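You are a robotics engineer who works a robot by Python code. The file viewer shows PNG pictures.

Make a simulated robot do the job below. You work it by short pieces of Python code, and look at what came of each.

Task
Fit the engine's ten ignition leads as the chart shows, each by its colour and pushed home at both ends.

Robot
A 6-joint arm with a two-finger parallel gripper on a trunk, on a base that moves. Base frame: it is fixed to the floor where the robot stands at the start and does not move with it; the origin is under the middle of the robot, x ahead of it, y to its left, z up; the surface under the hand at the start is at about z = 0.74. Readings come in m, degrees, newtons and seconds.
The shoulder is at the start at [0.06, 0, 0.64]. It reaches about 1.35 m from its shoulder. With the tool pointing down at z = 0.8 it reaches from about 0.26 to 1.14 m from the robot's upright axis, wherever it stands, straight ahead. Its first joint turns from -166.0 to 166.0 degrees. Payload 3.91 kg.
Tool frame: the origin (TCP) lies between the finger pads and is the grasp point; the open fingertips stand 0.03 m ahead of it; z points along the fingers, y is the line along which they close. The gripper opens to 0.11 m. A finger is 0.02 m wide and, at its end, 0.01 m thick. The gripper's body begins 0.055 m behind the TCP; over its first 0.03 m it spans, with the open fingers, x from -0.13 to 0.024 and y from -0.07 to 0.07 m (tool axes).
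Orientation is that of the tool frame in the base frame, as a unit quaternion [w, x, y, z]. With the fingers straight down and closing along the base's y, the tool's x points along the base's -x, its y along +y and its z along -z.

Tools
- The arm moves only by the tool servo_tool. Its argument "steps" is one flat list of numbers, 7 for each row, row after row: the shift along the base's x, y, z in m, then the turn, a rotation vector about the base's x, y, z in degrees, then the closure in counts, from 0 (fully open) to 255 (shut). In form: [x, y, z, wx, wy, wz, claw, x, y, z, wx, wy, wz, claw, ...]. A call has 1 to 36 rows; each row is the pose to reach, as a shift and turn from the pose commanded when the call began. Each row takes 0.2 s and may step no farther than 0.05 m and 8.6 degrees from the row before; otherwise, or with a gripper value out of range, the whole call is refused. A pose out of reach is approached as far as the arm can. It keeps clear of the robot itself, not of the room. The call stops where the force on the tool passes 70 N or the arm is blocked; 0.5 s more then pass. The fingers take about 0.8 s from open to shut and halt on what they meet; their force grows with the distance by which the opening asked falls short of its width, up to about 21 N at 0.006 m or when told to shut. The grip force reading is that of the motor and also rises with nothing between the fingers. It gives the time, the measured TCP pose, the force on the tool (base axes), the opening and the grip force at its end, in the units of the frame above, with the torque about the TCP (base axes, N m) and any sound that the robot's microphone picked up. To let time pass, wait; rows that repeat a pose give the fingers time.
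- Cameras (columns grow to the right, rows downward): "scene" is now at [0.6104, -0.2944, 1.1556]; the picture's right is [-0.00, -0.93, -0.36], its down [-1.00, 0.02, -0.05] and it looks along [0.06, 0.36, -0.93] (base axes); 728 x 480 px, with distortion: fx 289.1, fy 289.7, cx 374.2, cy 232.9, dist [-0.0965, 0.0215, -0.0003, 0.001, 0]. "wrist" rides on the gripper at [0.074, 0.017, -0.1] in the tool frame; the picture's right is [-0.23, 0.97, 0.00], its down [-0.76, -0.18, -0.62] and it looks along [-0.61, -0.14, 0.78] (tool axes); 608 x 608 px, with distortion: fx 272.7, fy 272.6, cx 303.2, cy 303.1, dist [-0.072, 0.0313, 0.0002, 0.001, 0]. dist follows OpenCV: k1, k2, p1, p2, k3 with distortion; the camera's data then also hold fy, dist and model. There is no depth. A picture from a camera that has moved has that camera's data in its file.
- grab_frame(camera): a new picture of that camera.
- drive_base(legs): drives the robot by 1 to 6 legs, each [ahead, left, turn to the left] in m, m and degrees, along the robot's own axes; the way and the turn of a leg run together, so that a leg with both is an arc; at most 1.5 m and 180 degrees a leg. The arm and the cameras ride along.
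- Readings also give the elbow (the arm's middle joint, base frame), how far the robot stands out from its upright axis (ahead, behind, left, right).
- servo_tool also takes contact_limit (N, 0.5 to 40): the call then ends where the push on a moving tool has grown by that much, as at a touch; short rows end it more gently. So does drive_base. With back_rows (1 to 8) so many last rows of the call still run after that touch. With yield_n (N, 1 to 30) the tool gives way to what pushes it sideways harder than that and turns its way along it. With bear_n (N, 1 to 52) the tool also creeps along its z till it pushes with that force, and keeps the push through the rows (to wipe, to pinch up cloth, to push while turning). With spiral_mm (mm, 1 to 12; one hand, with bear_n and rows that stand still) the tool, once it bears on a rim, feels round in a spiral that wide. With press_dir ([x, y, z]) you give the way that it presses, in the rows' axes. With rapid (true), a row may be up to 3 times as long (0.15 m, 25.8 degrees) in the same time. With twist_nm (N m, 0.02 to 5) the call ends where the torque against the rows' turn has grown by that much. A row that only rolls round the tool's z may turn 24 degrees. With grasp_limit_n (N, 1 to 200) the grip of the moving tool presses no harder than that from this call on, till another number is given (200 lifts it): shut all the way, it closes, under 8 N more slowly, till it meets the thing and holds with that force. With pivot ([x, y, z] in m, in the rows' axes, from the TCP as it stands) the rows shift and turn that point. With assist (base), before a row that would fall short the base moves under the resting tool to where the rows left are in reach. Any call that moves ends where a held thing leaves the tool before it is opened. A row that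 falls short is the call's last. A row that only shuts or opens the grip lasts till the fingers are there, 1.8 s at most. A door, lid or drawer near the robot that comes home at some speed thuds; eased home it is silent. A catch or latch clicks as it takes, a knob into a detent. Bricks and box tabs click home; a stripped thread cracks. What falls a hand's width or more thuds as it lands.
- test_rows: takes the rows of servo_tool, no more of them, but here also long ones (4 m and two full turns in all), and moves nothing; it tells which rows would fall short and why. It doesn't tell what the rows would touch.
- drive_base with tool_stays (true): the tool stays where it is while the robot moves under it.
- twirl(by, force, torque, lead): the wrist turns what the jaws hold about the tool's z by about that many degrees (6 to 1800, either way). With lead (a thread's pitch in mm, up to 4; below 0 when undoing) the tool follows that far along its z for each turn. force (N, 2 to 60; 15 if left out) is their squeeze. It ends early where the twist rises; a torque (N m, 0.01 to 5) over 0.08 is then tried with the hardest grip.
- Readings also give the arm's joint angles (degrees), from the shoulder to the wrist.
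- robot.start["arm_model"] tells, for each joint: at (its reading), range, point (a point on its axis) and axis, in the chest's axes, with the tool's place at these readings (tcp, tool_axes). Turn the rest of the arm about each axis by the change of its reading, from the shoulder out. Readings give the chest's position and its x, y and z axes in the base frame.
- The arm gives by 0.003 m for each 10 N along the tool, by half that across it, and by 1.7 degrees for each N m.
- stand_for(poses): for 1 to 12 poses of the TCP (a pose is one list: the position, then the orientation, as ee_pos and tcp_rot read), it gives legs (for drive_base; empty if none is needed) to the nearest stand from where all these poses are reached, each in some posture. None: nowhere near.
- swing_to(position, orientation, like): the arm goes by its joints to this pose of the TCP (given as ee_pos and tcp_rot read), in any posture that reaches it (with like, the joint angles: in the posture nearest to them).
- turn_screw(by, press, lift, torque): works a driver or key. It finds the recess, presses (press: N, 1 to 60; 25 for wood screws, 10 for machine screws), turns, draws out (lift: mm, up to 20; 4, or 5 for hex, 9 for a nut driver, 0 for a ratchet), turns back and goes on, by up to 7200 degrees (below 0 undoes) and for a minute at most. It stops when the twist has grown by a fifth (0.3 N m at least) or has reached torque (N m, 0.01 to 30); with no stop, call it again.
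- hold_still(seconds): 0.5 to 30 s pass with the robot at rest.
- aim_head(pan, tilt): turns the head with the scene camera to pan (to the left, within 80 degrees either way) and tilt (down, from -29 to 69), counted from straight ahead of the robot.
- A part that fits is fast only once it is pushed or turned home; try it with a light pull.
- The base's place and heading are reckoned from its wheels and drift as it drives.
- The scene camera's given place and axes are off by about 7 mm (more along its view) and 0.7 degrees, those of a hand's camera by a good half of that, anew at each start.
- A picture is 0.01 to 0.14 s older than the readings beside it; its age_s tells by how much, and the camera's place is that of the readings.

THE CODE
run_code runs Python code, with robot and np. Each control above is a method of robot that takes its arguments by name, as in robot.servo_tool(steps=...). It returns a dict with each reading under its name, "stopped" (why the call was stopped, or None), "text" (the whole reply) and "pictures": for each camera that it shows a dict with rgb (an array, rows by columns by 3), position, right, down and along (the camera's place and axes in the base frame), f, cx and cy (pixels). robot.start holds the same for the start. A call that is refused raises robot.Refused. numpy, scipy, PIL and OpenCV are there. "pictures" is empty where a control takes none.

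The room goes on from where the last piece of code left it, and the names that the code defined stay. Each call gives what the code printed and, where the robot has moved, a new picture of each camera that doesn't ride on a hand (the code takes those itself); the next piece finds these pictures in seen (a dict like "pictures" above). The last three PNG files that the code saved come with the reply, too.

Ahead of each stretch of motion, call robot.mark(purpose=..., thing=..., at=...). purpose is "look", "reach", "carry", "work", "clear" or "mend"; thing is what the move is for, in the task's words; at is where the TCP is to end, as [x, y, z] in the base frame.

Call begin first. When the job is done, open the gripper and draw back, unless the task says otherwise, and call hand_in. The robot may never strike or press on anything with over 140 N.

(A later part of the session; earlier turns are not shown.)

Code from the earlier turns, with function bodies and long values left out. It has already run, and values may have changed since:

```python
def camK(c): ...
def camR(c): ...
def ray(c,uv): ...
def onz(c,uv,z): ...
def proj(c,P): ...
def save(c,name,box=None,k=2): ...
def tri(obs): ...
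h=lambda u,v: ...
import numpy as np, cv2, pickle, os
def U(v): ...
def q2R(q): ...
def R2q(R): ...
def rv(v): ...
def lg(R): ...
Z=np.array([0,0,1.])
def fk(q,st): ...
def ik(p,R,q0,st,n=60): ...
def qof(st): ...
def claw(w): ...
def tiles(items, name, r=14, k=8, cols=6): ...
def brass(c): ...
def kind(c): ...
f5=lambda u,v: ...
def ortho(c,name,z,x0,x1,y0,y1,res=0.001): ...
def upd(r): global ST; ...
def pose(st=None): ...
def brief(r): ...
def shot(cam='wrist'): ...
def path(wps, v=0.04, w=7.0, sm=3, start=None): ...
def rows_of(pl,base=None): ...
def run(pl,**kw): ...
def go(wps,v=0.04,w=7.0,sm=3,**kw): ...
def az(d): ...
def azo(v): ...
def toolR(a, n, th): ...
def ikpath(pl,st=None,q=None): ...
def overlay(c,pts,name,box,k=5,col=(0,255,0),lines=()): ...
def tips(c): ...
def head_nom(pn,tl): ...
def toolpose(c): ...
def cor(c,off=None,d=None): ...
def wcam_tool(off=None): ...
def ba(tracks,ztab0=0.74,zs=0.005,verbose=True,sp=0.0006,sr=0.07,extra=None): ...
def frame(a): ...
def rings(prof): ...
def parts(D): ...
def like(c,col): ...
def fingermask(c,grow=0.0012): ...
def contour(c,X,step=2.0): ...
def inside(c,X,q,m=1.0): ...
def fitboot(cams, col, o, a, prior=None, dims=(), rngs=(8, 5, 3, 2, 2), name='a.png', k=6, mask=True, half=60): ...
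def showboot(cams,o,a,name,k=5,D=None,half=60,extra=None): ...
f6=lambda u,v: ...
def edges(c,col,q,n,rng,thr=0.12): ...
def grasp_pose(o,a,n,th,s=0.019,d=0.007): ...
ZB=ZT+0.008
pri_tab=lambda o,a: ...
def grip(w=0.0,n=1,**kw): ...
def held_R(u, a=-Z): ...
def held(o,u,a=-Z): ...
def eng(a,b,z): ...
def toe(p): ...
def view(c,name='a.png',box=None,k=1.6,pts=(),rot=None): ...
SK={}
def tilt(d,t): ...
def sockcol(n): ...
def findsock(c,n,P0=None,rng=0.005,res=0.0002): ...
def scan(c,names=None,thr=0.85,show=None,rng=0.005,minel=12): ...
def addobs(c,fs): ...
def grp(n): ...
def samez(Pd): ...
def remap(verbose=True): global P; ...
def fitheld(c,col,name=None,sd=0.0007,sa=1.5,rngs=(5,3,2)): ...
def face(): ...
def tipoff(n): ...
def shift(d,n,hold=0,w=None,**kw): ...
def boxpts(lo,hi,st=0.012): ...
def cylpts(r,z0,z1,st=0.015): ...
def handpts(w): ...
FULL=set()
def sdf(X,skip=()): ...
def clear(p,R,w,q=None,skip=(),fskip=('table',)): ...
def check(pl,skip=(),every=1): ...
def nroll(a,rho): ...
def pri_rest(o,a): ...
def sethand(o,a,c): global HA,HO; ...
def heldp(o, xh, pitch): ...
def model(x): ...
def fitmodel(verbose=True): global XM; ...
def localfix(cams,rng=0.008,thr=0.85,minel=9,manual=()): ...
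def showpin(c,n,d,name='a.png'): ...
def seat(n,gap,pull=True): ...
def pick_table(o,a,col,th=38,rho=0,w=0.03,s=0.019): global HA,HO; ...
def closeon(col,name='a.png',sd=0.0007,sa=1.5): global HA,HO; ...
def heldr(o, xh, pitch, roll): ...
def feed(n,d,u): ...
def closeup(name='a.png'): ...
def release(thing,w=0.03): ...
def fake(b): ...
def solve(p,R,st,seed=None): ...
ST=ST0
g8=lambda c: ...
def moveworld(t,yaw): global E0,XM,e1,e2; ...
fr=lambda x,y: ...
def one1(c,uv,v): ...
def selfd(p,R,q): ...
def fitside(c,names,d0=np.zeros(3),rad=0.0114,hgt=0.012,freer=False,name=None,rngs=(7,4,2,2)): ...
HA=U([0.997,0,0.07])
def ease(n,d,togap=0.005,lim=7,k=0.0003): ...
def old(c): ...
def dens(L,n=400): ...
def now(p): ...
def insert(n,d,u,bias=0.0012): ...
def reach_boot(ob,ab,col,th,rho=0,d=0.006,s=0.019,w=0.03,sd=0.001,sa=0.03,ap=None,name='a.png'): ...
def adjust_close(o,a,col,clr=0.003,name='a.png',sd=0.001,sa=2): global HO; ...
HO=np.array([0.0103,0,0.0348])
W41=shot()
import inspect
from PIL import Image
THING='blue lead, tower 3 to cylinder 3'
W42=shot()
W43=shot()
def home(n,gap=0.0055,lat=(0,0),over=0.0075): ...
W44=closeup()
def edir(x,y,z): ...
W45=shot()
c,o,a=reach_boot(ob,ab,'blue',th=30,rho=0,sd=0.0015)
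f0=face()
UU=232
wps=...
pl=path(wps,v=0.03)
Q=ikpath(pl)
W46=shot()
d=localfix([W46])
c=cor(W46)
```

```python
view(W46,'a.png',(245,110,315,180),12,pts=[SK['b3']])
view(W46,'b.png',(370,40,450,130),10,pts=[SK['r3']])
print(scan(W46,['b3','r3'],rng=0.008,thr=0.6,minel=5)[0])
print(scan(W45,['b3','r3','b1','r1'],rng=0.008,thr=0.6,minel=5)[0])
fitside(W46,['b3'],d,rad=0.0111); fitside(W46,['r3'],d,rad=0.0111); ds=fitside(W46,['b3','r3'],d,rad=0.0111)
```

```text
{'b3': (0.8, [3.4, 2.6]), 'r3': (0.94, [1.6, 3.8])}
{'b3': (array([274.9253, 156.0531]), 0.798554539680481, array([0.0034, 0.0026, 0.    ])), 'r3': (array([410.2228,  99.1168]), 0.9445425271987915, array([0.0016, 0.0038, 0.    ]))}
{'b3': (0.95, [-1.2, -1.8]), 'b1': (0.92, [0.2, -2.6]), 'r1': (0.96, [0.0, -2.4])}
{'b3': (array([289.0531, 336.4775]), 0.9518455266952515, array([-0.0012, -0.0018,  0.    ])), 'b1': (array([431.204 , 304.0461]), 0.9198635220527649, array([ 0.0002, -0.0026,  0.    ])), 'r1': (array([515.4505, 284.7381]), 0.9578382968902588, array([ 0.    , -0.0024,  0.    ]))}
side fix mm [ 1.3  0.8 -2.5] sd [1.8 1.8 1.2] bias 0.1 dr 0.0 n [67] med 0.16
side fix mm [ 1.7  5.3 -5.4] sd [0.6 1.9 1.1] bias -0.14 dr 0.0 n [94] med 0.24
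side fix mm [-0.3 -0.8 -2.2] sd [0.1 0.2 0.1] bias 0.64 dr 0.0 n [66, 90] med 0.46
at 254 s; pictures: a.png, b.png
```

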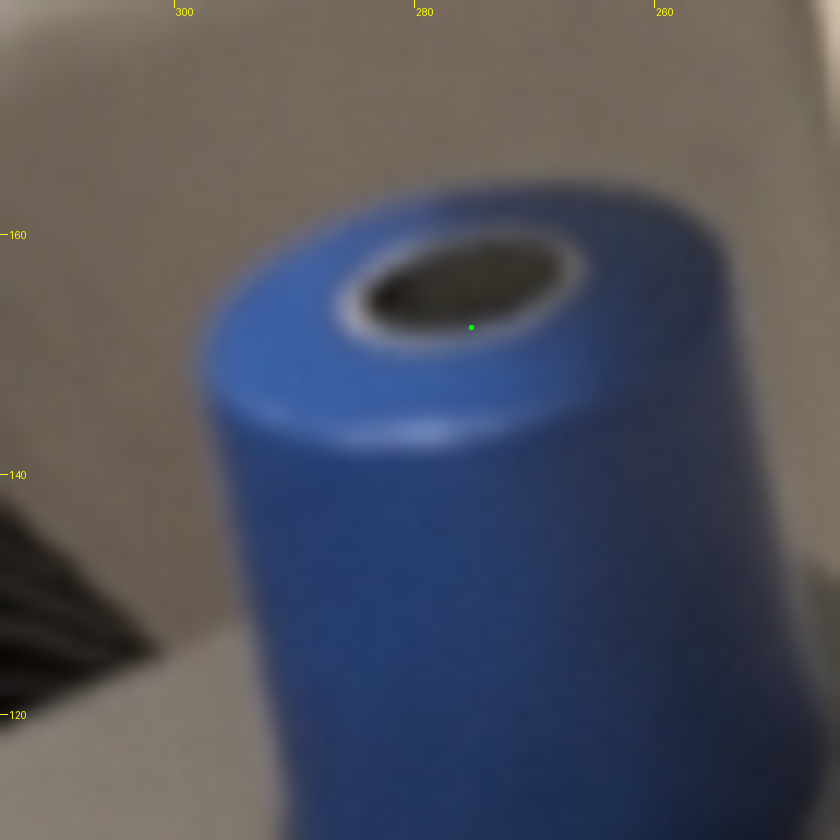

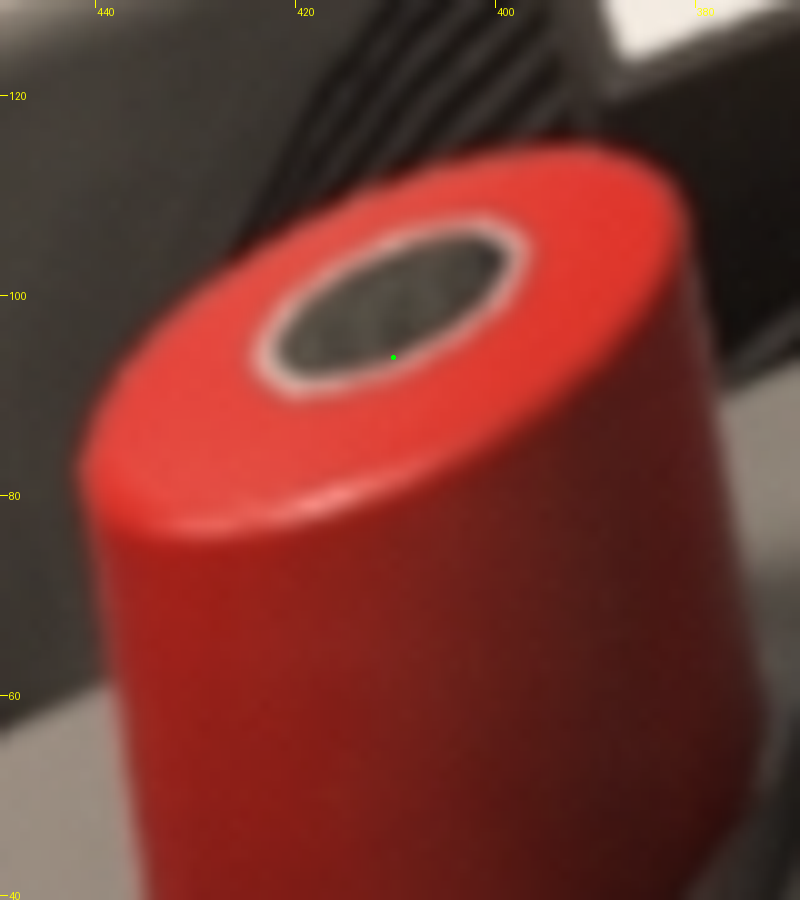

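```python
W47=shot()
def crop(c,box,k): return Image.fromarray(c['rgb']).crop(box).resize(((box[2]-box[0])*k,(box[3]-box[1])*k),Image.BICUBIC)
box=(200,210,420,410); ims=[crop(c,box,3) for c in (W43,W44,W46,W47)]
im=Image.new('RGB',(1320,1200)); [im.paste(x,((i%2)*660,(i//2)*600)) for i,x in enumerate(ims)]; im.save('a.png')
def reg(c1,c2,box):
    g1=cv2.cvtColor(c1['rgb'],cv2.COLOR_RGB2GRAY).astype(np.float32); g2=cv2.cvtColor(c2['rgb'],cv2.COLOR_RGB2GRAY).astype(np.float32)
    t=g1[box[1]:box[3],box[0]:box[2]]; s=g2[box[1]-6:box[3]+6,box[0]-6:box[2]+6]
    t=cv2.resize(t,None,fx=4,fy=4,interpolation=cv2.INTER_CUBIC); s=cv2.resize(s,None,fx=4,fy=4,interpolation=cv2.INTER_CUBIC)
    m=cv2.matchTemplate(s,t,cv2.TM_CCOEFF_NORMED); _,v,_,l=cv2.minMaxLoc(m); return (l[0]/4-6,l[1]/4-6,round(v,2))
for c in (W41,W42,W44,W45,W46,W47): print(reg(W43,c,(380,372,412,400)),reg(W43,c,(150,403,178,430)),reg(W43,c,(235,530,315,560)),c.get('age_s'))
```

```text
(0.0, 0.5, 0.37) (0.0, 0.0, 0.4) (0.0, 0.0, 1.0) 0.036
(0.25, 0.25, 0.83) (0.0, 0.0, 0.97) (0.0, 0.0, 0.99) 0.039
(0.0, 0.0, 0.96) (0.0, 0.0, 0.98) (0.0, 0.0, 1.0) 0.048
(0.25, 0.25, 0.94) (0.25, 0.0, 0.97) (0.0, 0.0, 0.99) 0.035
(0.25, 0.0, 0.97) (0.0, 0.0, 0.97) (0.0, 0.25, 1.0) 0.023
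(0.0, 0.0, 0.97) (0.0, 0.0, 0.97) (0.0, 0.0, 1.0) 0.023
at 254 s; pictures: a.png
```

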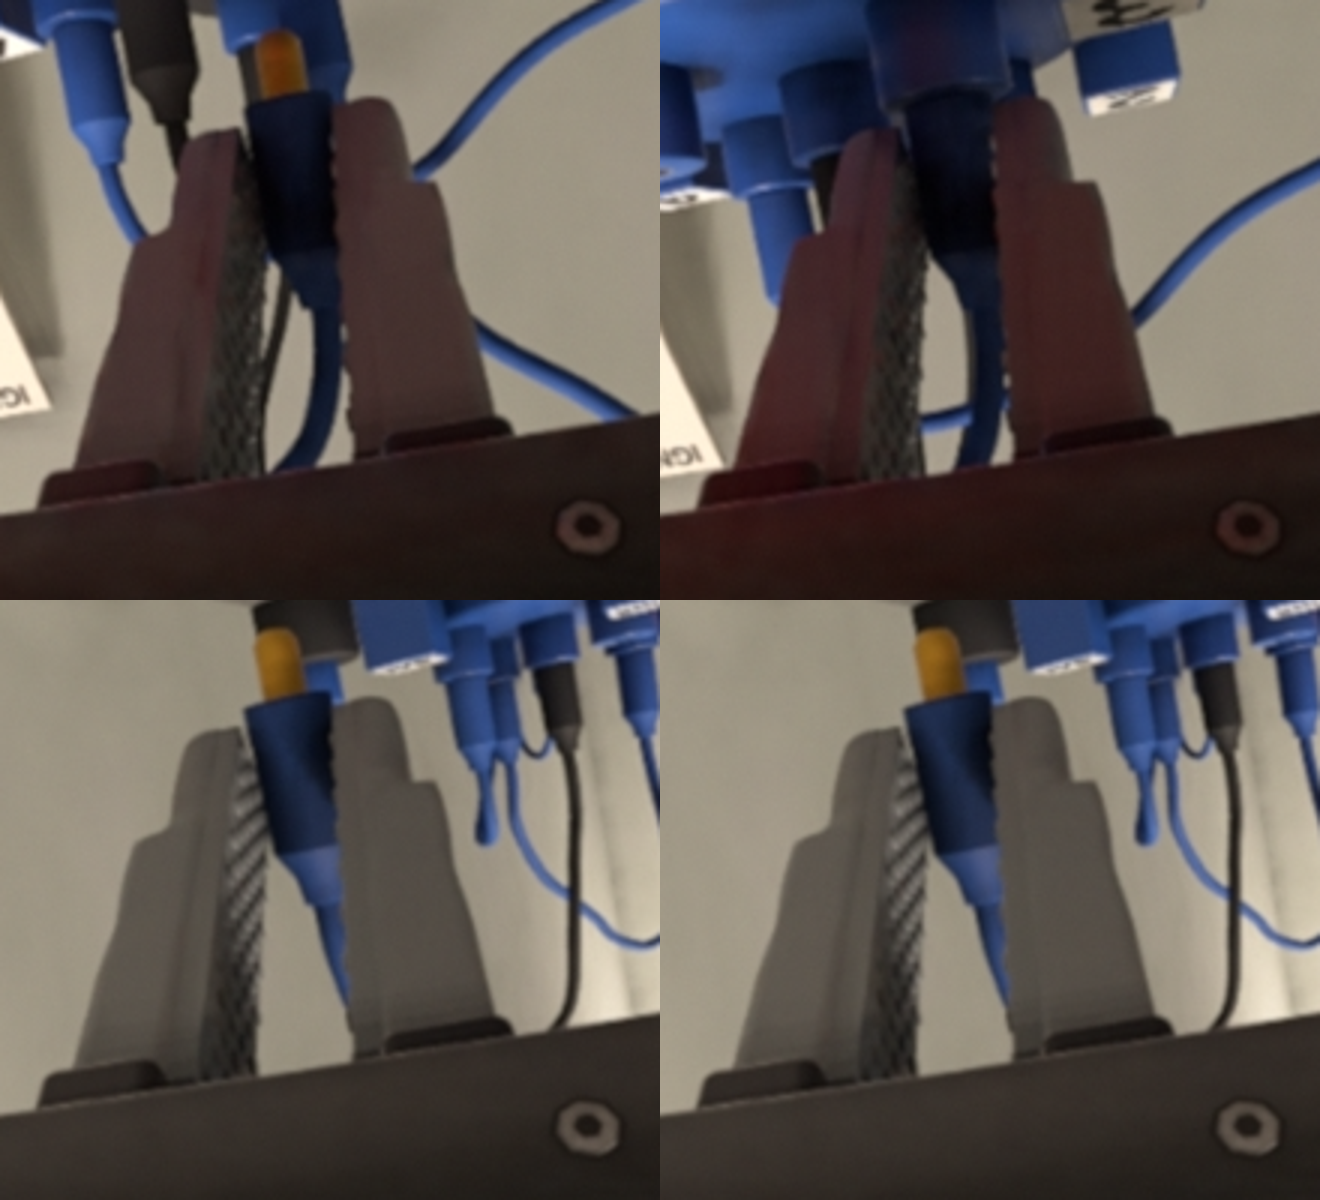

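```python
d1=localfix([W46],thr=0.75)
def insert(n,d,u,bias=0.0):
    d=d-az(u)*bias
    ok,gap=feed(n,d,u); k=0
    while not ok and gap>0.0095 and k<2:
        F=np.array(ST['ft_force']); k+=1
        if np.linalg.norm(F[:2])<1.8 and gap>0.0115: print('on the rim, no clear side push'); return False
        ok,gap=ease(n,d,0.0055,k=0.00025)
    if gap>0.0095: return False
    F=np.array(ST['ft_force']); lat=np.clip(F[:2]*0.00025,-.001,.001)*(np.linalg.norm(F[:2])>1.5)
    return home(n,gap-max(F[2],0)*0.00045,tuple(lat))
d=(d1+ds)/2; print(d)
ok=insert('b3',d,UU); print(ok); W48=closeup()
```

```text
{'b3': (0.8, [3.4, 2.6]), 'r3': (0.94, [1.6, 3.8])}
true minus read, mm [-0.2  0.5 -2. ] sd [0.3 0.6 0.3] rot [-0.01 -0.02  0.01] res [0.2 0.2]
[-0.0003 -0.0002 -0.0021]
t 255.0 stop None p [0.7702, -0.0107, 0.9594] F [-0.1, 0.0, -0.4] T [-0.03, 0.04, 0.01] w 0.0146 20.9 q [53.3, 12.2, 0.0, 97.3, 54.9, 92.6, -115.3] out [0.649, 0.305, 0.305, 0.628]
  >> joints allow a turn about the tool's z of: [280.0, -50.0]
t 256.2 stop stopped in row 3: the force on the tool changed by as much as was asked; the commanded pose now lies on the row's line, as far along as the tool got p [0.772, -0.0098, 0.9515] F [-0.2, -1.8, 0.2] T [-0.01, -0.02, -0.02] w 0.0146 20.9 q [53.2, 12.4, 0.0, 97.8, 54.9, 92.1, -115.8] out [0.65, 0.305, 0.305, 0.628]
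  >> joints allow a turn about the tool's z of: [280.0, -50.0] | stopped in row 3: the force on the tool changed by as much as was asked; the commanded pose now lies on the row's line, as far along as the tool got
gap mm 8.9
t 257.8 stop None p [0.7704, -0.0126, 0.9415] F [-0.7, -2.5, 14.2] T [0.25, -0.25, 0.0] w 0.0146 20.8 q [53.5, 12.9, 0.0, 98.7, 55.6, 91.8, -117.1] out [0.646, 0.305, 0.305, 0.629]
  >> joints allow a turn about the tool's z of: [290.0, -50.0] | heard: snap
t 258.8 stop None p [0.7707, -0.0122, 0.942] F [-0.5, -4.6, -5.5] T [-0.23, 0.07, -0.05] w 0.0146 20.7 q [53.3, 12.6, 0.0, 98.7, 54.8, 91.4, -116.7] out [0.648, 0.305, 0.305, 0.628]
  >> mean force: [-0.82, -5.02, -6.1] | joints allow a turn about the tool's z of: [280.0, -50.0]
rose mm 0.5
True
at 259 s; pictures: scene, a.png
```

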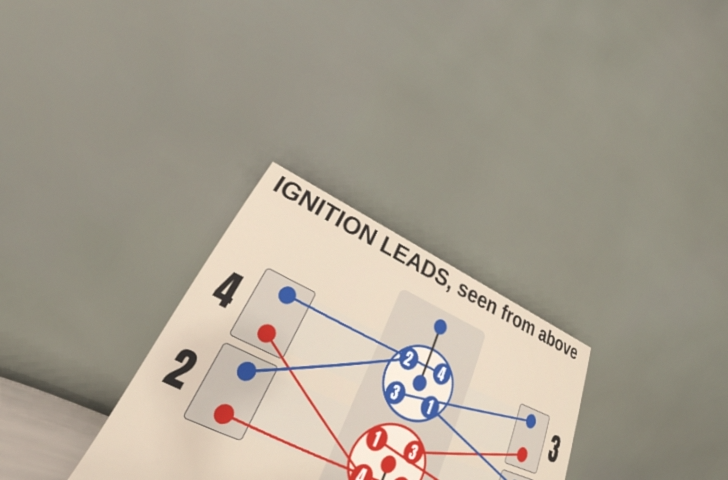

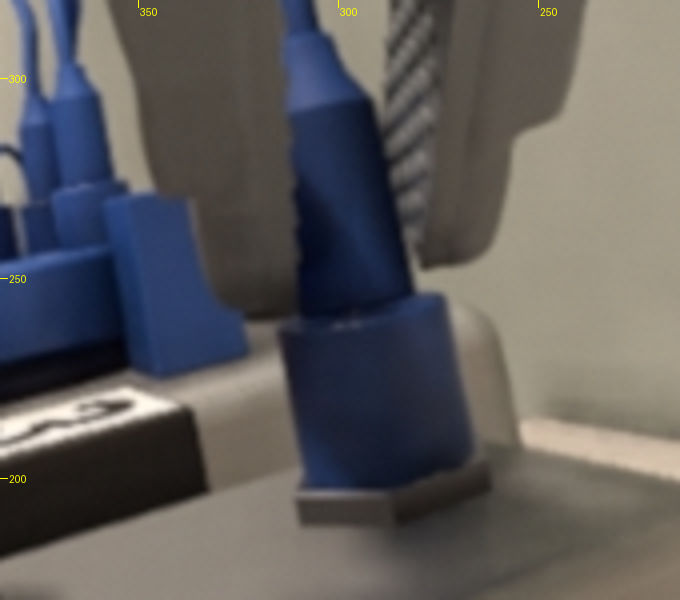

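```python
def tabfit(c,col,uvf,uvr,name=None):
    cc=cor(c); o=onz(cc,uvf,ZB); r_=onz(cc,uvr,ZB); a=U(o-r_)
    o,a,_=fitboot([cc],col,o,a,prior=pri_tab,rngs=(6,4,3,2),name=name,half=60,k=5); print('e',toe(o)); return o,a
vv=lambda x,y,k=1.6:(608-x/k,608-y/k)
L9=tabfit(W45,'blue',vv(147,797),vv(122,880),'a.png')
L7=tabfit(W45,'red',vv(270,855),vv(264,945),None)
L10=tabfit(W45,'red',vv(104,660),vv(88,705),None)
L3=tabfit(W45,'red',vv(610,583),vv(637,620),None)
L2r=tabfit(W45,'red',vv(770,652),vv(733,612),None)
pg,Rg=grasp_pose(*L9,Z,38)
p,R=pose(); w0=(p-0.04*R[:,2]+[0,0,0.02],R,0.03)
wps=[w0,(eng(0.0,-.35,1.0),toolR(az(195),Z,-15),0.032),(eng(-.12,-.36,0.94),toolR(az(120),Z,10),0.034),(pg+[0,0,0.06],Rg,0.034)]
pl=path(wps); check(pl); Q=ikpath(pl); print(np.round(Q[::4],1)); print(min(selfd(p,R,q[:6]) for (p,R,_),q in zip(pl,Q))); print(clear(pg,Rg,0.03,Q[-1,:6]))
```

```text
fit o [0.519  0.0376 0.7473] a [ 0.3401  0.9404 -0.0029] az 70.1 el -0.2 n 102 med 0.10 sd mm [0.2 0.2 0.3] deg [0.6 0.5] {} bias [0.1 0. ]
e [-0.174  -0.2839  0.7473]
fit o [ 0.5723 -0.0372  0.7473] a [ 0.313   0.9497 -0.0045] az 71.8 el -0.3 n 113 med 0.12 sd mm [0.1 0.2 0.3] deg [0.6 0.4] {} bias [ 0.2 -0.1]
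e [-0.0978 -0.3353  0.7473]
fit o [0.5036 0.1637 0.7473] a [ 0.3091  0.951  -0.0029] az 72.0 el -0.2 n 65 med 0.13 sd mm [0.3 0.4 0.3] deg [0.6 0.8] {} bias [ 0.2 -0.2]
e [-0.2326 -0.1713  0.7473]
fit o [ 0.8604 -0.0348  0.7473] a [ 0.3176  0.9482 -0.0015] az 71.5 el -0.1 n 57 med 0.10 sd mm [0.3 0.4 0.3] deg [0.6 0.8] {} bias [0.2 0. ]
e [ 0.1711 -0.2319  0.7473]
fit o [ 0.903  -0.1485  0.7473] a [-0.3328 -0.943   0.0011] az 250.6 el 0.1 n 64 med 0.10 sd mm [0.3 0.3 0.3] deg [0.6 0.8] {} bias [0.  0.7]
e [ 0.251  -0.3234  0.7473]
rows 31 clear {'body': (0.0571, 'rcov', 30), 'wrist': (0.1139, 'rheads', 30), 'cam': (0.0682, 'rheads', 30), 'head': (0.0736, 'table', 30), 'fing': (-0.0023, 'b3', 0), 'arm': (0.1535, 'rheads', 30)} | joint room [97.0, 85.0, 30.0, 109.0, 22.0, 56.0] ikerr 0.0001 max step 7.0 q end [67.0, 3.0, 117.0, 24.0, 90.0, 35.0]
[[  54.    12.8   97.4   54.5   92.6 -116.     0. ]
 [  56.7    8.8   94.5   43.3   87.7 -102.6    0. ]
 [  55.6    4.5   94.4   22.9   79.   -81.8    0. ]
 [  54.9    2.2   96.9    9.8   77.6  -55.9    0. ]
 [  55.6    0.9  100.3    3.9   80.4  -29.     0. ]
 [  57.2    0.5  103.1    0.7   84.8   -3.8    0. ]
 [  60.8    1.8  107.9    8.7   89.3   15.4    0. ]
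 [  65.7    2.8  115.1   20.9   90.1   31.4    0. ]]
0.038
{'body': (0.0534, 'rcov'), 'wrist': (0.0936, 'rcov'), 'cam': (0.0402, 'rheads'), 'head': (0.0136, 'table'), 'fing': (0.0452, 'rheads'), 'arm': (0.1535, 'rheads')}
at 259 s; pictures: a.png
```

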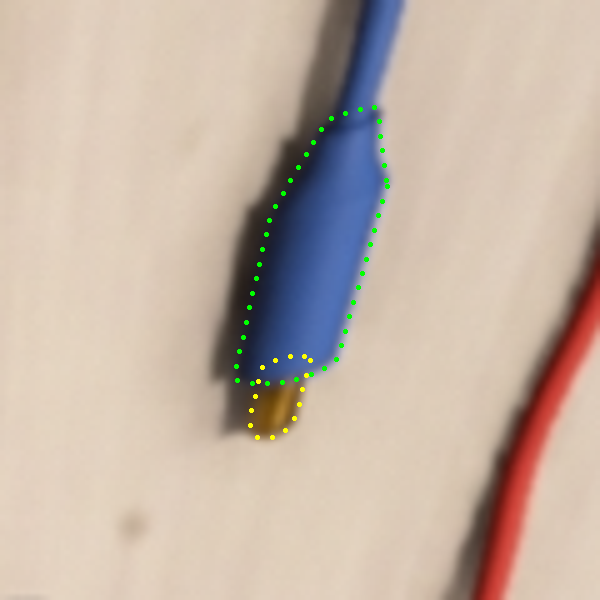

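```python
w0=release(THING); wps[0]=w0
THING='blue lead, tower 1 to cylinder 1'
robot.mark(purpose='reach',thing=THING,at=pg.tolist())
r=run(path(wps)); W49=shot()
o,a,_=fitboot([cor(W49)],'blue',*L9,prior=pri_tab,rngs=(10,6,3,2),name='a.png',half=110,k=4); print(toe(o))
```

```text
t 260.2 stop None p [0.7708, -0.0129, 0.9416] F [0.3, 0.6, -0.4] T [-0.02, -0.04, 0.03] w 0.0307 0.0 q [53.4, 12.8, 0.0, 98.5, 54.8, 91.5, -116.5] out [0.649, 0.305, 0.305, 0.629]
  >> mean force: [-0.31, 0.19, -0.76] | joints allow a turn about the tool's z of: [290.0, -50.0]
t 267.0 stop None p [0.5112, 0.0122, 0.8336] F [0.3, -0.5, 0.4] T [0.0, 0.0, -0.05] w 0.0335 0.1 q [66.9, 2.6, 0.0, 117.4, 24.2, 89.6, 34.8] out [0.374, 0.305, 0.305, 0.59]
  >> joints allow a turn about the tool's z of: [130.0, -200.0]
fit o [0.5201 0.0393 0.7473] a [0.3313 0.9435 0.0012] az 70.7 el 0.1 n 103 med 0.13 sd mm [0.1 0.2 0.3] deg [0.6 0.3] {} bias [0.4 0.2]
[-0.1735 -0.2819  0.7473]
at 267 s; pictures: scene, a.png
```

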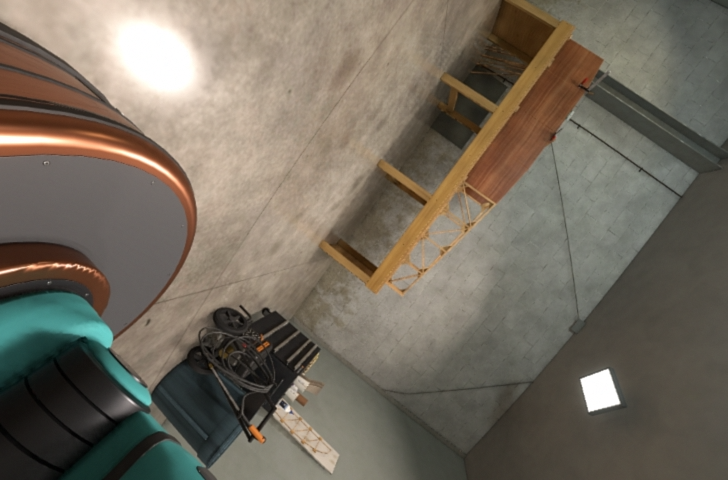

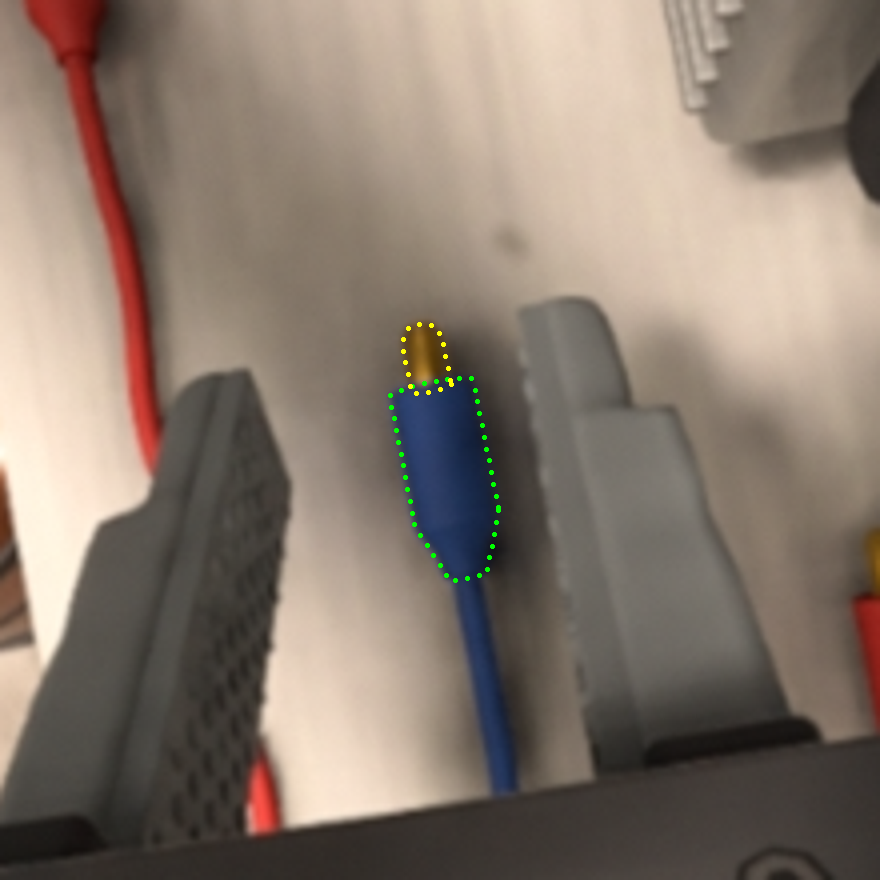

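```python
c,o,a=pick_table(o,a,'blue',w=0.03); c=adjust_close(o,a,'blue',clr=0.002,sd=0.0007,sa=1.5); print(HO,HA)
f0=face(); UU=160
wps=[(*heldr(f0+0.03*Z,70,0,-3),0),(*heldr(eng(-.165,-.33,.87),70,0,-35),0),(*heldr(eng(-.12,-.37,1.01),70,10,-75),0),(*heldr(eng(-.03,-.35,1.115),70,28,-90),0),(*heldr(eng(.04,-.28,1.13),70,40,-90),0),(*heldr(eng(.04,-.19,1.125),70,48,-90),0),(*heldr(eng(.03,-.12,1.10),70,55,-90),0)]
pl=path(wps); check(pl)
wps2=[(*heldr(eng(.032,-.055,1.03),70,75,-90),0),(*held(SK['B1']+0.045*Z,UU),0)]
pl2=path(wps2,start=pl[-1][:2]); check(pl2)
Q=ikpath(pl+pl2); print(np.round(Q[::4],1)); print(min(selfd(p,R,q[:6]) for (p,R,_),q in zip(pl+pl2,Q))); print(clear(*held(SK['B1'],UU),0.03,Q[-1,:6]))
```

```text
t 268.3 stop None p [0.5104, 0.0102, 0.7757] F [0.8, -0.5, -0.1] T [-0.02, 0.0, 0.0] w 0.0306 0.0 q [66.9, 5.7, 0.0, 120.4, 23.8, 84.7, 32.4] out [0.375, 0.305, 0.305, 0.594]
  >> joints allow a turn about the tool's z of: [140.0, -200.0]
t 269.6 stop stopped in row 3: the force on the tool changed by as much as was asked; the commanded pose now lies on the row's line, as far along as the tool got p [0.5086, 0.0112, 0.7699] F [0.8, 2.2, 1.7] T [0.05, -0.04, 0.04] w 0.0306 0.2 q [67.0, 6.0, 0.0, 120.8, 23.9, 84.2, 32.0] out [0.373, 0.305, 0.305, 0.594]
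  >> joints allow a turn about the tool's z of: [140.0, -200.0] | stopped in row 3: the force on the tool changed by as much as was asked; the commanded pose now lies on the row's line, as far along as the tool got
finger low 0.7403
fit o [0.5191 0.0389 0.7481] a [ 0.3317  0.9434 -0.001 ] az 70.6 el -0.1 n 147 med 0.15 sd mm [0.1 0.1 0.3] deg [0.5 0.2] {} bias [0.1 0.1]
before closing [0.01   0.0009 0.0354] [0.7879 0.0027 0.6158]
theta 38.00813848275498
corner clearance mm 3.3 shift [ 0. -0. -0.]
t 270.1 stop None p [0.5087, 0.0108, 0.7698] F [0.5, 1.0, 0.9] T [0.01, -0.06, 0.0] w 0.0147 21.1 q [67.0, 6.1, 0.0, 120.8, 23.9, 84.2, 32.0] out [0.374, 0.305, 0.305, 0.594]
  >> mean force: [0.78, 0.49, 1.35] | joints allow a turn about the tool's z of: [140.0, -200.0]
fit o [0.5187 0.0392 0.7479] a [ 0.3286  0.9445 -0.0015] az 70.8 el -0.1 n 65 med 0.14 sd mm [0.1 0.2 0.7] deg [1.1 0.4] {} bias [-0.2  0. ]
in tool [0.0102 0.0002 0.0358] [ 0.787  -0.0005  0.617 ] shift mm (a,n,y) [ 0.4 -0.2  0.2] lean [-0.1 -0. ]
corner clearance mm 3.7
[0.0103 0.     0.0356] [0.7879 0.     0.6158]
rows 24 clear {'body': (0.0532, 'rcov', 0), 'wrist': (0.0987, 'rcov', 0), 'cam': (0.0425, 'rheads', 0), 'head': (0.0223, 'table', 0), 'fing': (0.0461, 'rheads', 0), 'arm': (0.1334, 'rheads', 0)} | joint room [83.0, 70.0, 27.0, 91.0, 24.0, 140.0] ikerr 0.0000 max step 5.0 q end [45.0, -14.0, 108.0, 55.0, 54.0, -30.0]
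rows 7 clear {'body': (0.0825, 'B3', 6), 'wrist': (0.1111, 'R2', 6), 'cam': (0.0538, 'R2', 6), 'head': (0.1395, 'B3', 6), 'fing': (0.0226, 'Bc', 6), 'arm': (0.1496, 'R2', 6)} | joint room [120.0, 67.0, 27.0, 110.0, 63.0, 142.0] ikerr 0.0001 max step 13.0 q end [21.0, -17.0, 120.0, 4.0, 25.0, -5.0]
[[ 67.3   5.4 120.4  24.9  84.6  31.4   0. ]
 [ 74.8   0.8 118.2  38.6  86.3  13.8   0. ]
 [ 79.8  -1.  114.9  55.2  89.   -5.8   0. ]
 [ 79.8  -1.  109.4  70.2  91.  -22.6   0. ]
 [ 69.2  -1.5  99.4  71.5  81.5 -32.    0. ]
 [ 53.6  -8.9 103.1  61.6  63.5 -31.8   0. ]
 [ 43.5 -14.3 109.4  53.5  51.6 -30.4   0. ]
 [ 25.5 -17.1 117.9  19.9  29.  -16.2   0. ]]
0.057
{'body': (0.045, 'R1'), 'wrist': (0.0661, 'R2'), 'cam': (0.0088, 'R2'), 'head': (0.1018, 'B3'), 'fing': (0.0065, 'B1'), 'arm': (0.1496, 'R2')}
at 270 s; pictures: scene, a.png
```

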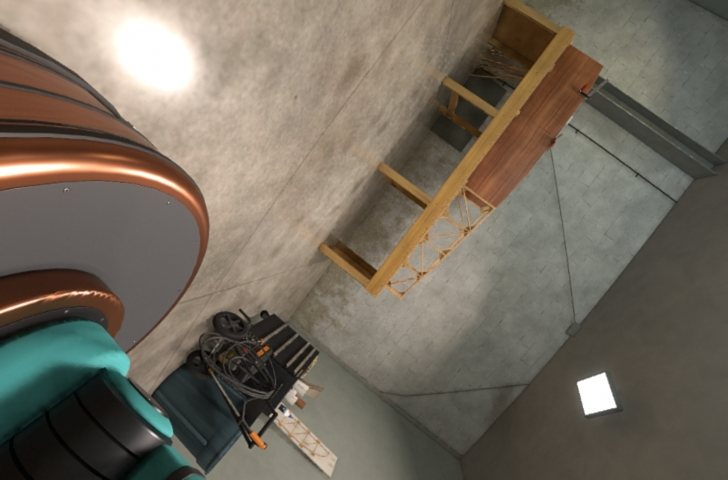

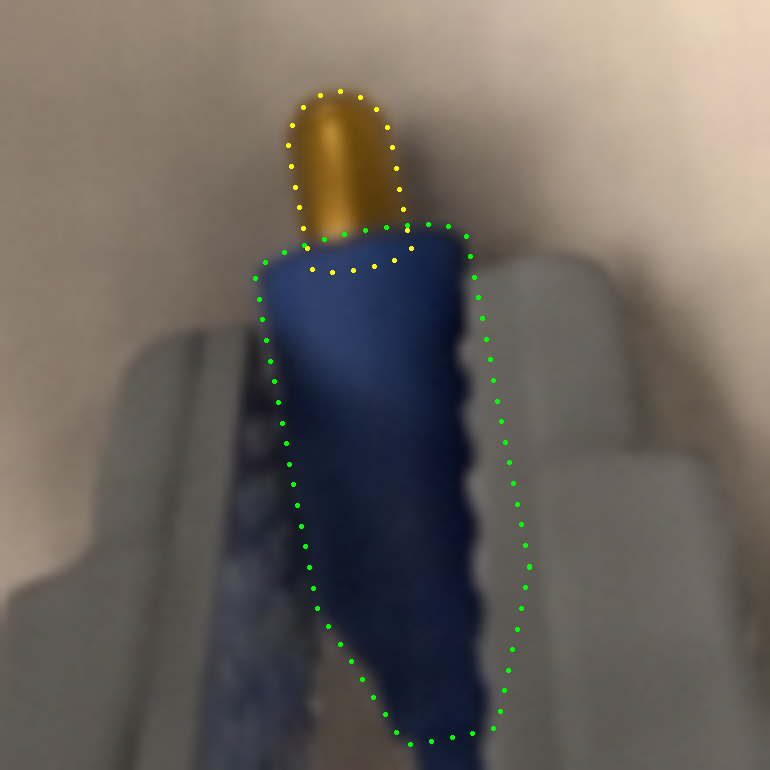

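```python
wps=[(*heldr(f0+0.03*Z,70,0,-3),0),(*heldr(eng(-.165,-.33,.87),70,0,-35),0),(*heldr(eng(-.12,-.37,1.01),70,10,-75),0),(*heldr(eng(-.03,-.35,1.115),70,28,-90),0),(*heldr(eng(.035,-.29,1.13),70,40,-90),0),(*heldr(eng(.04,-.22,1.125),70,46,-90),0)]
robot.mark(purpose='carry',thing=THING,at=held(SK['B1']+0.045*Z,UU)[0].tolist())
r=run(path(wps)); W50=shot(); S50=shot('scene'); view(W50,'a.png')
```

```text
t 274.8 stop None p [0.7146, 0.0105, 1.1441] F [0.1, -0.4, -0.7] T [0.05, 0.03, -0.01] w 0.0147 21.1 q [56.5, -7.1, 0.0, 101.6, 63.4, 66.5, -32.5] out [0.566, 0.305, 0.305, 0.58]
  >> joints allow a turn about the tool's z of: [200.0, -140.0]
at 276 s; pictures: scene, a.png
```

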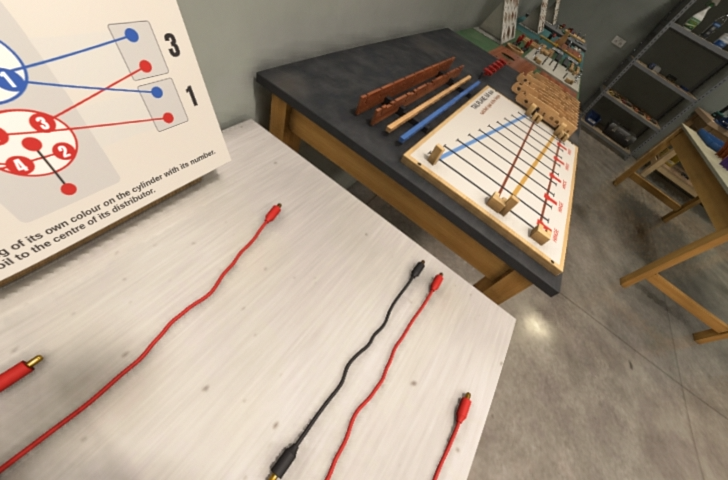

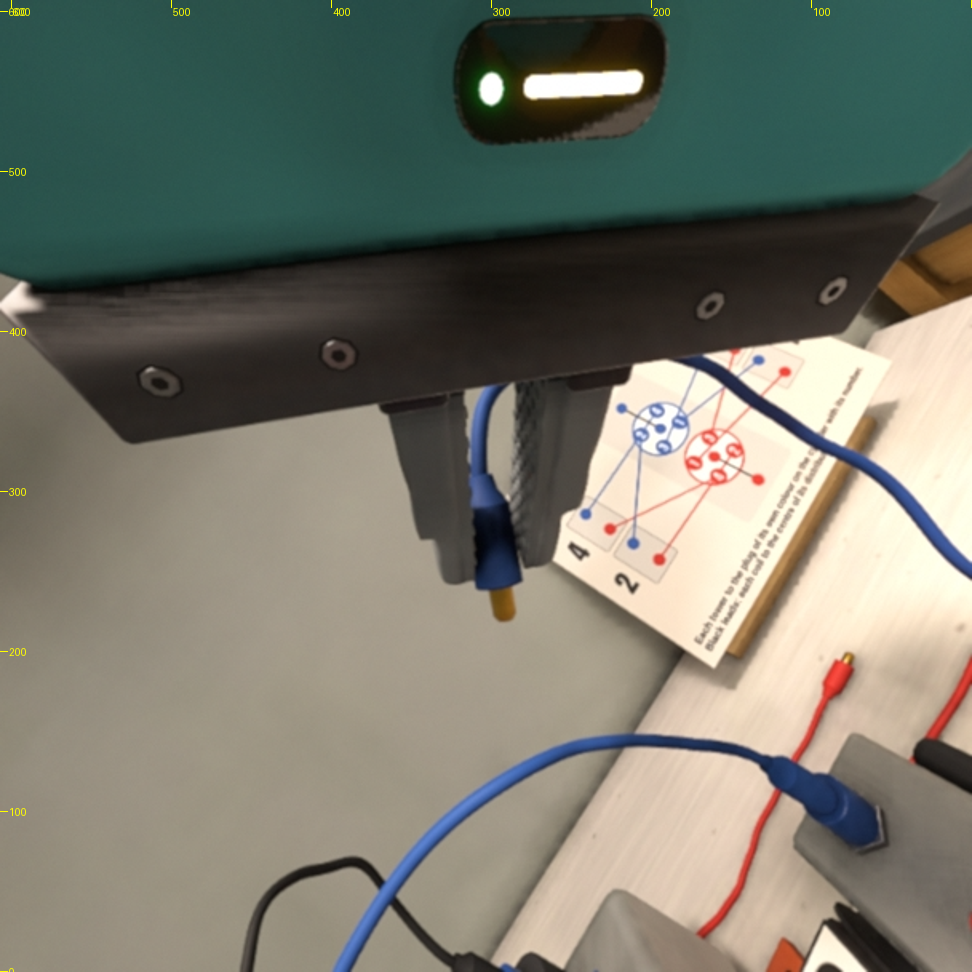

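```python
UU=162
wps=[(*heldr(eng(.036,-.13,1.10),70,55,-90),0),(*heldr(eng(.033,-.06,1.035),71,75,-90),0),(*held(SK['B1']+0.045*Z,UU),0)]
pl=path(wps,v=0.03); check(pl); r=run(pl); W51=shot(); S51=shot('scene')
d=localfix([W51]); ho,ha=fitheld(W51,'blue',name='c.png'); view(W51,'a.png')
```

```text
rows 11 clear {'body': (0.0841, 'B3', 10), 'wrist': (0.1111, 'R2', 10), 'cam': (0.0538, 'R2', 10), 'head': (0.1404, 'B3', 10), 'fing': (0.0231, 'Bc', 10), 'arm': (0.1497, 'R2', 10)} | joint room [109.0, 67.0, 28.0, 101.0, 50.0, 139.0] ikerr 0.0001 max step 10.0 q end [22.0, -17.0, 119.0, 9.0, 26.0, -12.0]
t 282.3 stop None p [0.7888, 0.2118, 1.0225] F [-0.4, 0.2, -0.3] T [0.06, -0.01, 0.0] w 0.0148 21.4 q [22.2, -17.0, 0.0, 119.3, 10.1, 26.1, -12.6] out [0.634, 0.305, 0.305, 0.305]
  >> joints allow a turn about the tool's z of: [180.0, -160.0]
{'B1': (0.94, [0.6, -2.0])}
true minus read, mm [ 0.3  1.5 -0.6] sd [2.  1.  1.3] rot [ 0. -0.  0.] res [0.]
fit o [0.8097 0.2054 0.9924] a [ 0.0013 -0.005  -1.    ] az 284.9 el -89.7 n 65 med 0.12 sd mm [0.6 0.3 0.2] deg [0.6 1. ] {} bias [-0.7 -0.1]
in tool [0.0103 0.0002 0.0357] [ 0.7871 -0.0033  0.6169] shift mm (a,n,y) [ 0.1 -0.1  0.2] lean [-0.1 -0.2]
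at 284 s; pictures: scene, c.png, a.png
```

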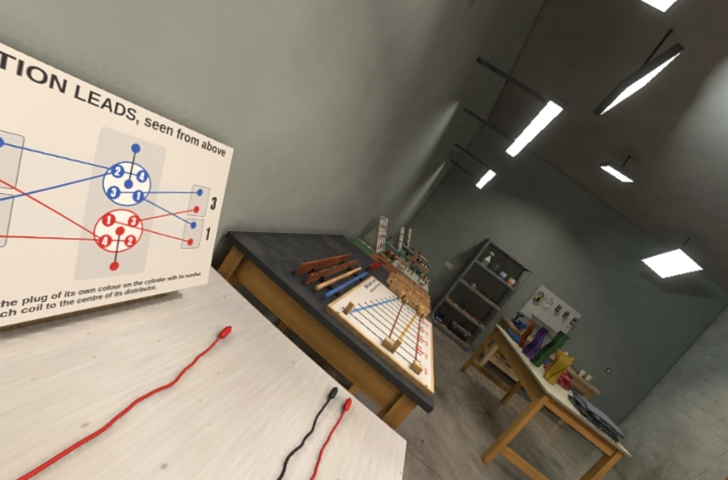

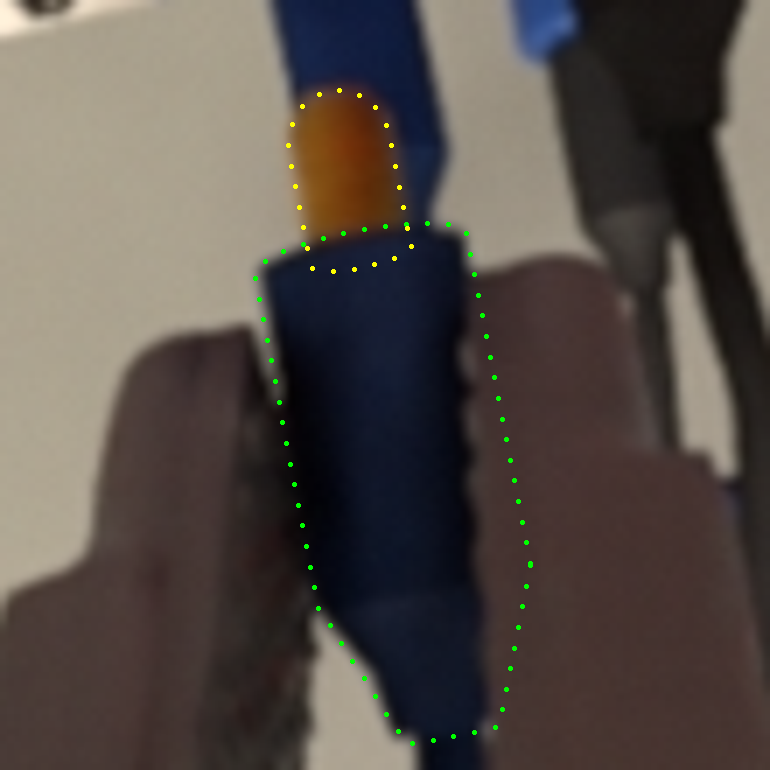

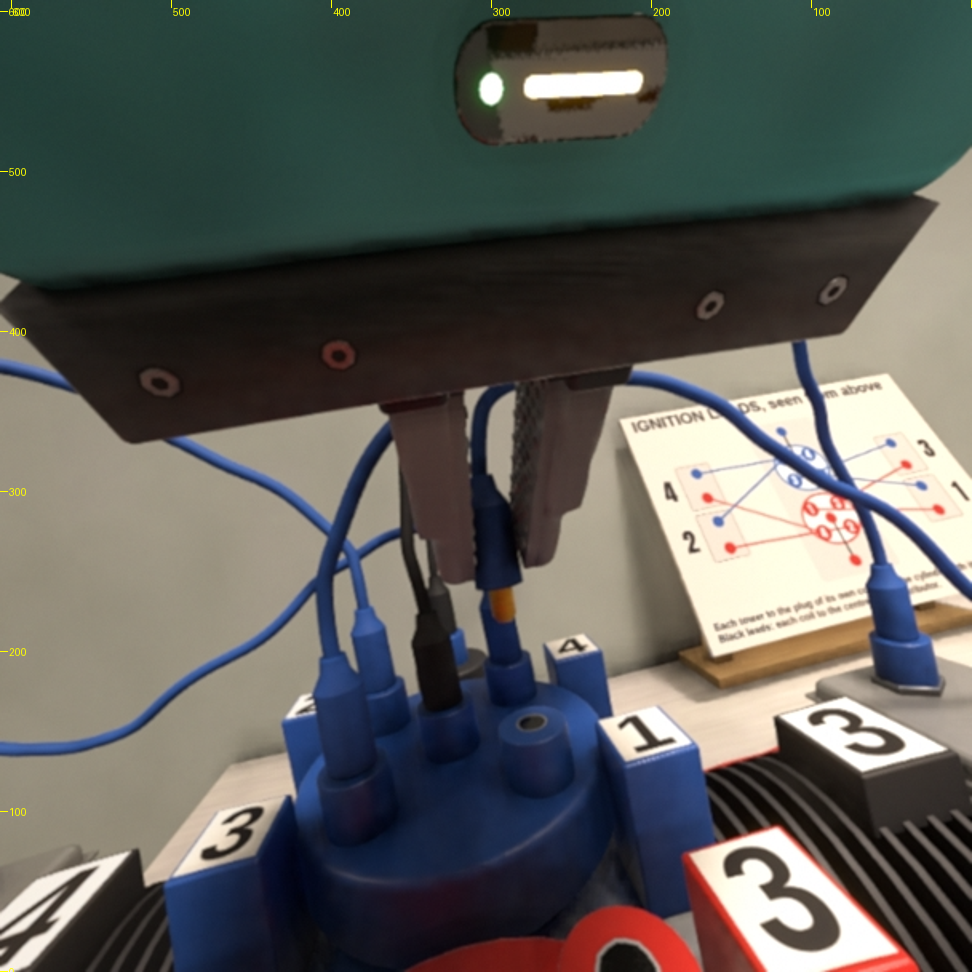

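```python
d=np.array([-0.0005,0.0019,-0.0002])
ok=insert('B1',d,UU); print(ok); W52=closeup(); S52=shot('scene')
```

```text
t 286.4 stop None p [0.7896, 0.2094, 0.991] F [0.0, -0.1, 0.1] T [0.04, -0.01, -0.01] w 0.0147 20.7 q [22.4, -16.4, 0.0, 122.0, 10.7, 22.7, -13.3] out [0.634, 0.305, 0.305, 0.305]
  >> joints allow a turn about the tool's z of: [180.0, -160.0]
t 287.6 stop stopped in row 3: the force on the tool changed by as much as was asked; the commanded pose now lies on the row's line, as far along as the tool got p [0.789, 0.2104, 0.984] F [-1.6, 2.1, -0.2] T [0.1, 0.06, 0.06] w 0.0148 20.9 q [22.3, -16.3, 0.0, 122.6, 11.1, 22.2, -13.6] out [0.634, 0.305, 0.305, 0.305]
  >> joints allow a turn about the tool's z of: [180.0, -160.0] | stopped in row 3: the force on the tool changed by as much as was asked; the commanded pose now lies on the row's line, as far along as the tool got
gap mm 9.7
t 288.6 stop None p [0.7884, 0.2104, 0.9818] F [0.3, 0.8, 3.8] T [0.03, -0.12, 0.03] w 0.0148 21.4 q [22.3, -16.3, 0.0, 123.1, 11.2, 21.4, -13.7] out [0.634, 0.305, 0.305, 0.305]
  >> joints allow a turn about the tool's z of: [180.0, -160.0]
lat [-0.0004  0.0005] gap mm 7.6
t 290.1 stop None p [0.7881, 0.2114, 0.9725] F [1.1, -0.5, 15.2] T [-0.15, -0.38, 0.01] w 0.0148 20.5 q [22.2, -16.2, 0.0, 124.2, 12.1, 19.5, -14.7] out [0.633, 0.305, 0.305, 0.305]
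  >> joints allow a turn about the tool's z of: [190.0, -160.0] | heard: snap
t 291.1 stop None p [0.7886, 0.2111, 0.973] F [0.6, 3.7, -1.1] T [0.05, -0.07, 0.08] w 0.0148 21.0 q [22.4, -16.1, 0.0, 123.7, 12.0, 20.9, -14.6] out [0.634, 0.305, 0.305, 0.305]
  >> mean force: [0.23, 2.65, -0.44] | joints allow a turn about the tool's z of: [180.0, -160.0]
rose mm 0.5
True
at 291 s; pictures: scene, a.png
```

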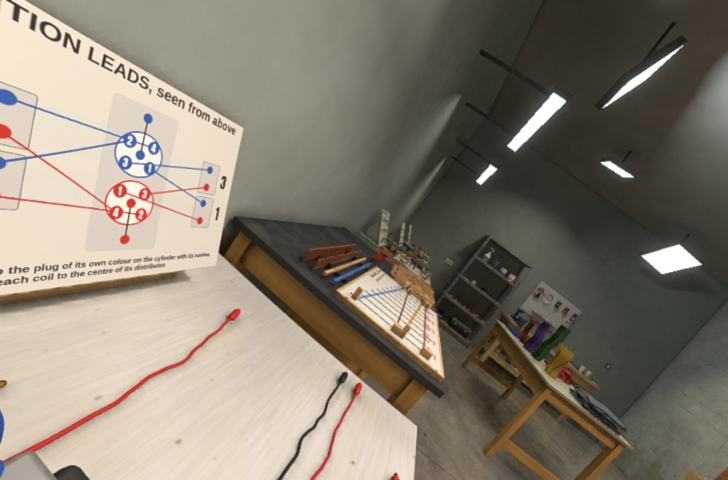

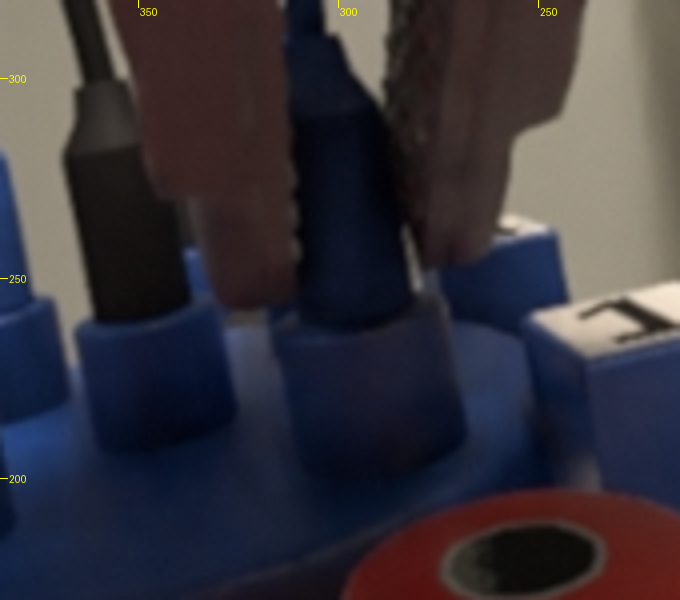

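```python
z=ST['ee_pos'][2]; r=shift([0,0,0.0018],2,hold=2); print('rose',r['ee_pos'][2]-z)
def home(n,gap=0.0055,lat=(0,0),over=0.0075):
    st=[]
    for f in [.2,.4,.6,.8,1,1]: st+=[lat[0],lat[1],-(gap+over)*f,0,0,0,255]
    r=upd(robot.servo_tool(steps=st,contact_limit=26)); brief(r)
    if 'snap' not in r['text']: print('NO SNAP'); return False
    fz=r['ft_force'][2]; z=r['ee_pos'][2]; k=0.00048 if n[0] in 'BR' else 0.0004
    r=shift([0,0,(max(fz,0)+4)*k+(0.001 if r['stopped'] else 0)],3,hold=2); print('rose mm',round((r['ee_pos'][2]-z)*1e3,1))
    FULL.add(n); return True
W52=closeup()
ab=edir(0,-np.cos(np.radians(65)),-np.sin(np.radians(65))); ob=eng(0.04,-0.305,0.80)
pg,Rg=grasp_pose(ob,ab,nroll(ab,0),25,d=0.006)
p,R=pose(); w0=(p-0.04*R[:,2]+[0,0,0.02],R,0.03)
wps=[w0,(eng(-.04,-.12,1.05),toolR(az(185),Z,-40),0.03),(eng(-.01,-.29,1.01),toolR(az(228),Z,-30),0.032),(pg-0.09*Rg[:,2],Rg,0.032)]
pl=path(wps); print(len(pl)); check(pl); Q=ikpath(pl); print(np.round(Q[::4],1)); print(min(selfd(p,R,q[:6]) for (p,R,_),q in zip(pl,Q)), toe(pl[-1][0]))
view(W52,'b.png')
```

```text
t 292.0 stop None p [0.7881, 0.2106, 0.9743] F [-1.2, 0.6, -9.3] T [0.14, 0.21, 0.02] w 0.0148 20.5 q [22.3, -16.1, 0.0, 123.4, 11.3, 21.5, -13.8] out [0.634, 0.305, 0.305, 0.305]
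  >> mean force: [-0.95, 1.72, -8.82] | joints allow a turn about the tool's z of: [180.0, -160.0]
rose 0.0013000000000000789
18
rows 18 clear {'body': (0.056, 'R3', 0), 'wrist': (0.0781, 'R2', 0), 'cam': (0.0216, 'R2', 0), 'head': (0.1045, 'B1', 0), 'fing': (-0.0042, 'B1', 0), 'arm': (0.1186, 'dist', 0)} | joint room [105.0, 65.0, 24.0, 128.0, 16.0, 40.0] ikerr 0.0001 max step 12.0 q end [59.0, 20.0, 88.0, 30.0, 99.0, -132.0]
[[  22.4  -16.8  123.    10.8   22.8  -13.3    0. ]
 [  35.9  -17.9  116.    31.2   47.5  -48.4    0. ]
 [  49.3   -8.2  106.5   35.8   72.2  -80.9    0. ]
 [  55.5    4.    96.    30.3   88.5 -107.     0. ]
 [  58.8   18.3   89.1   30.3   97.8 -130.1    0. ]]
0.025 [ 0.04   -0.3763  0.9002]
at 292 s; pictures: scene, a.png, b.png
```

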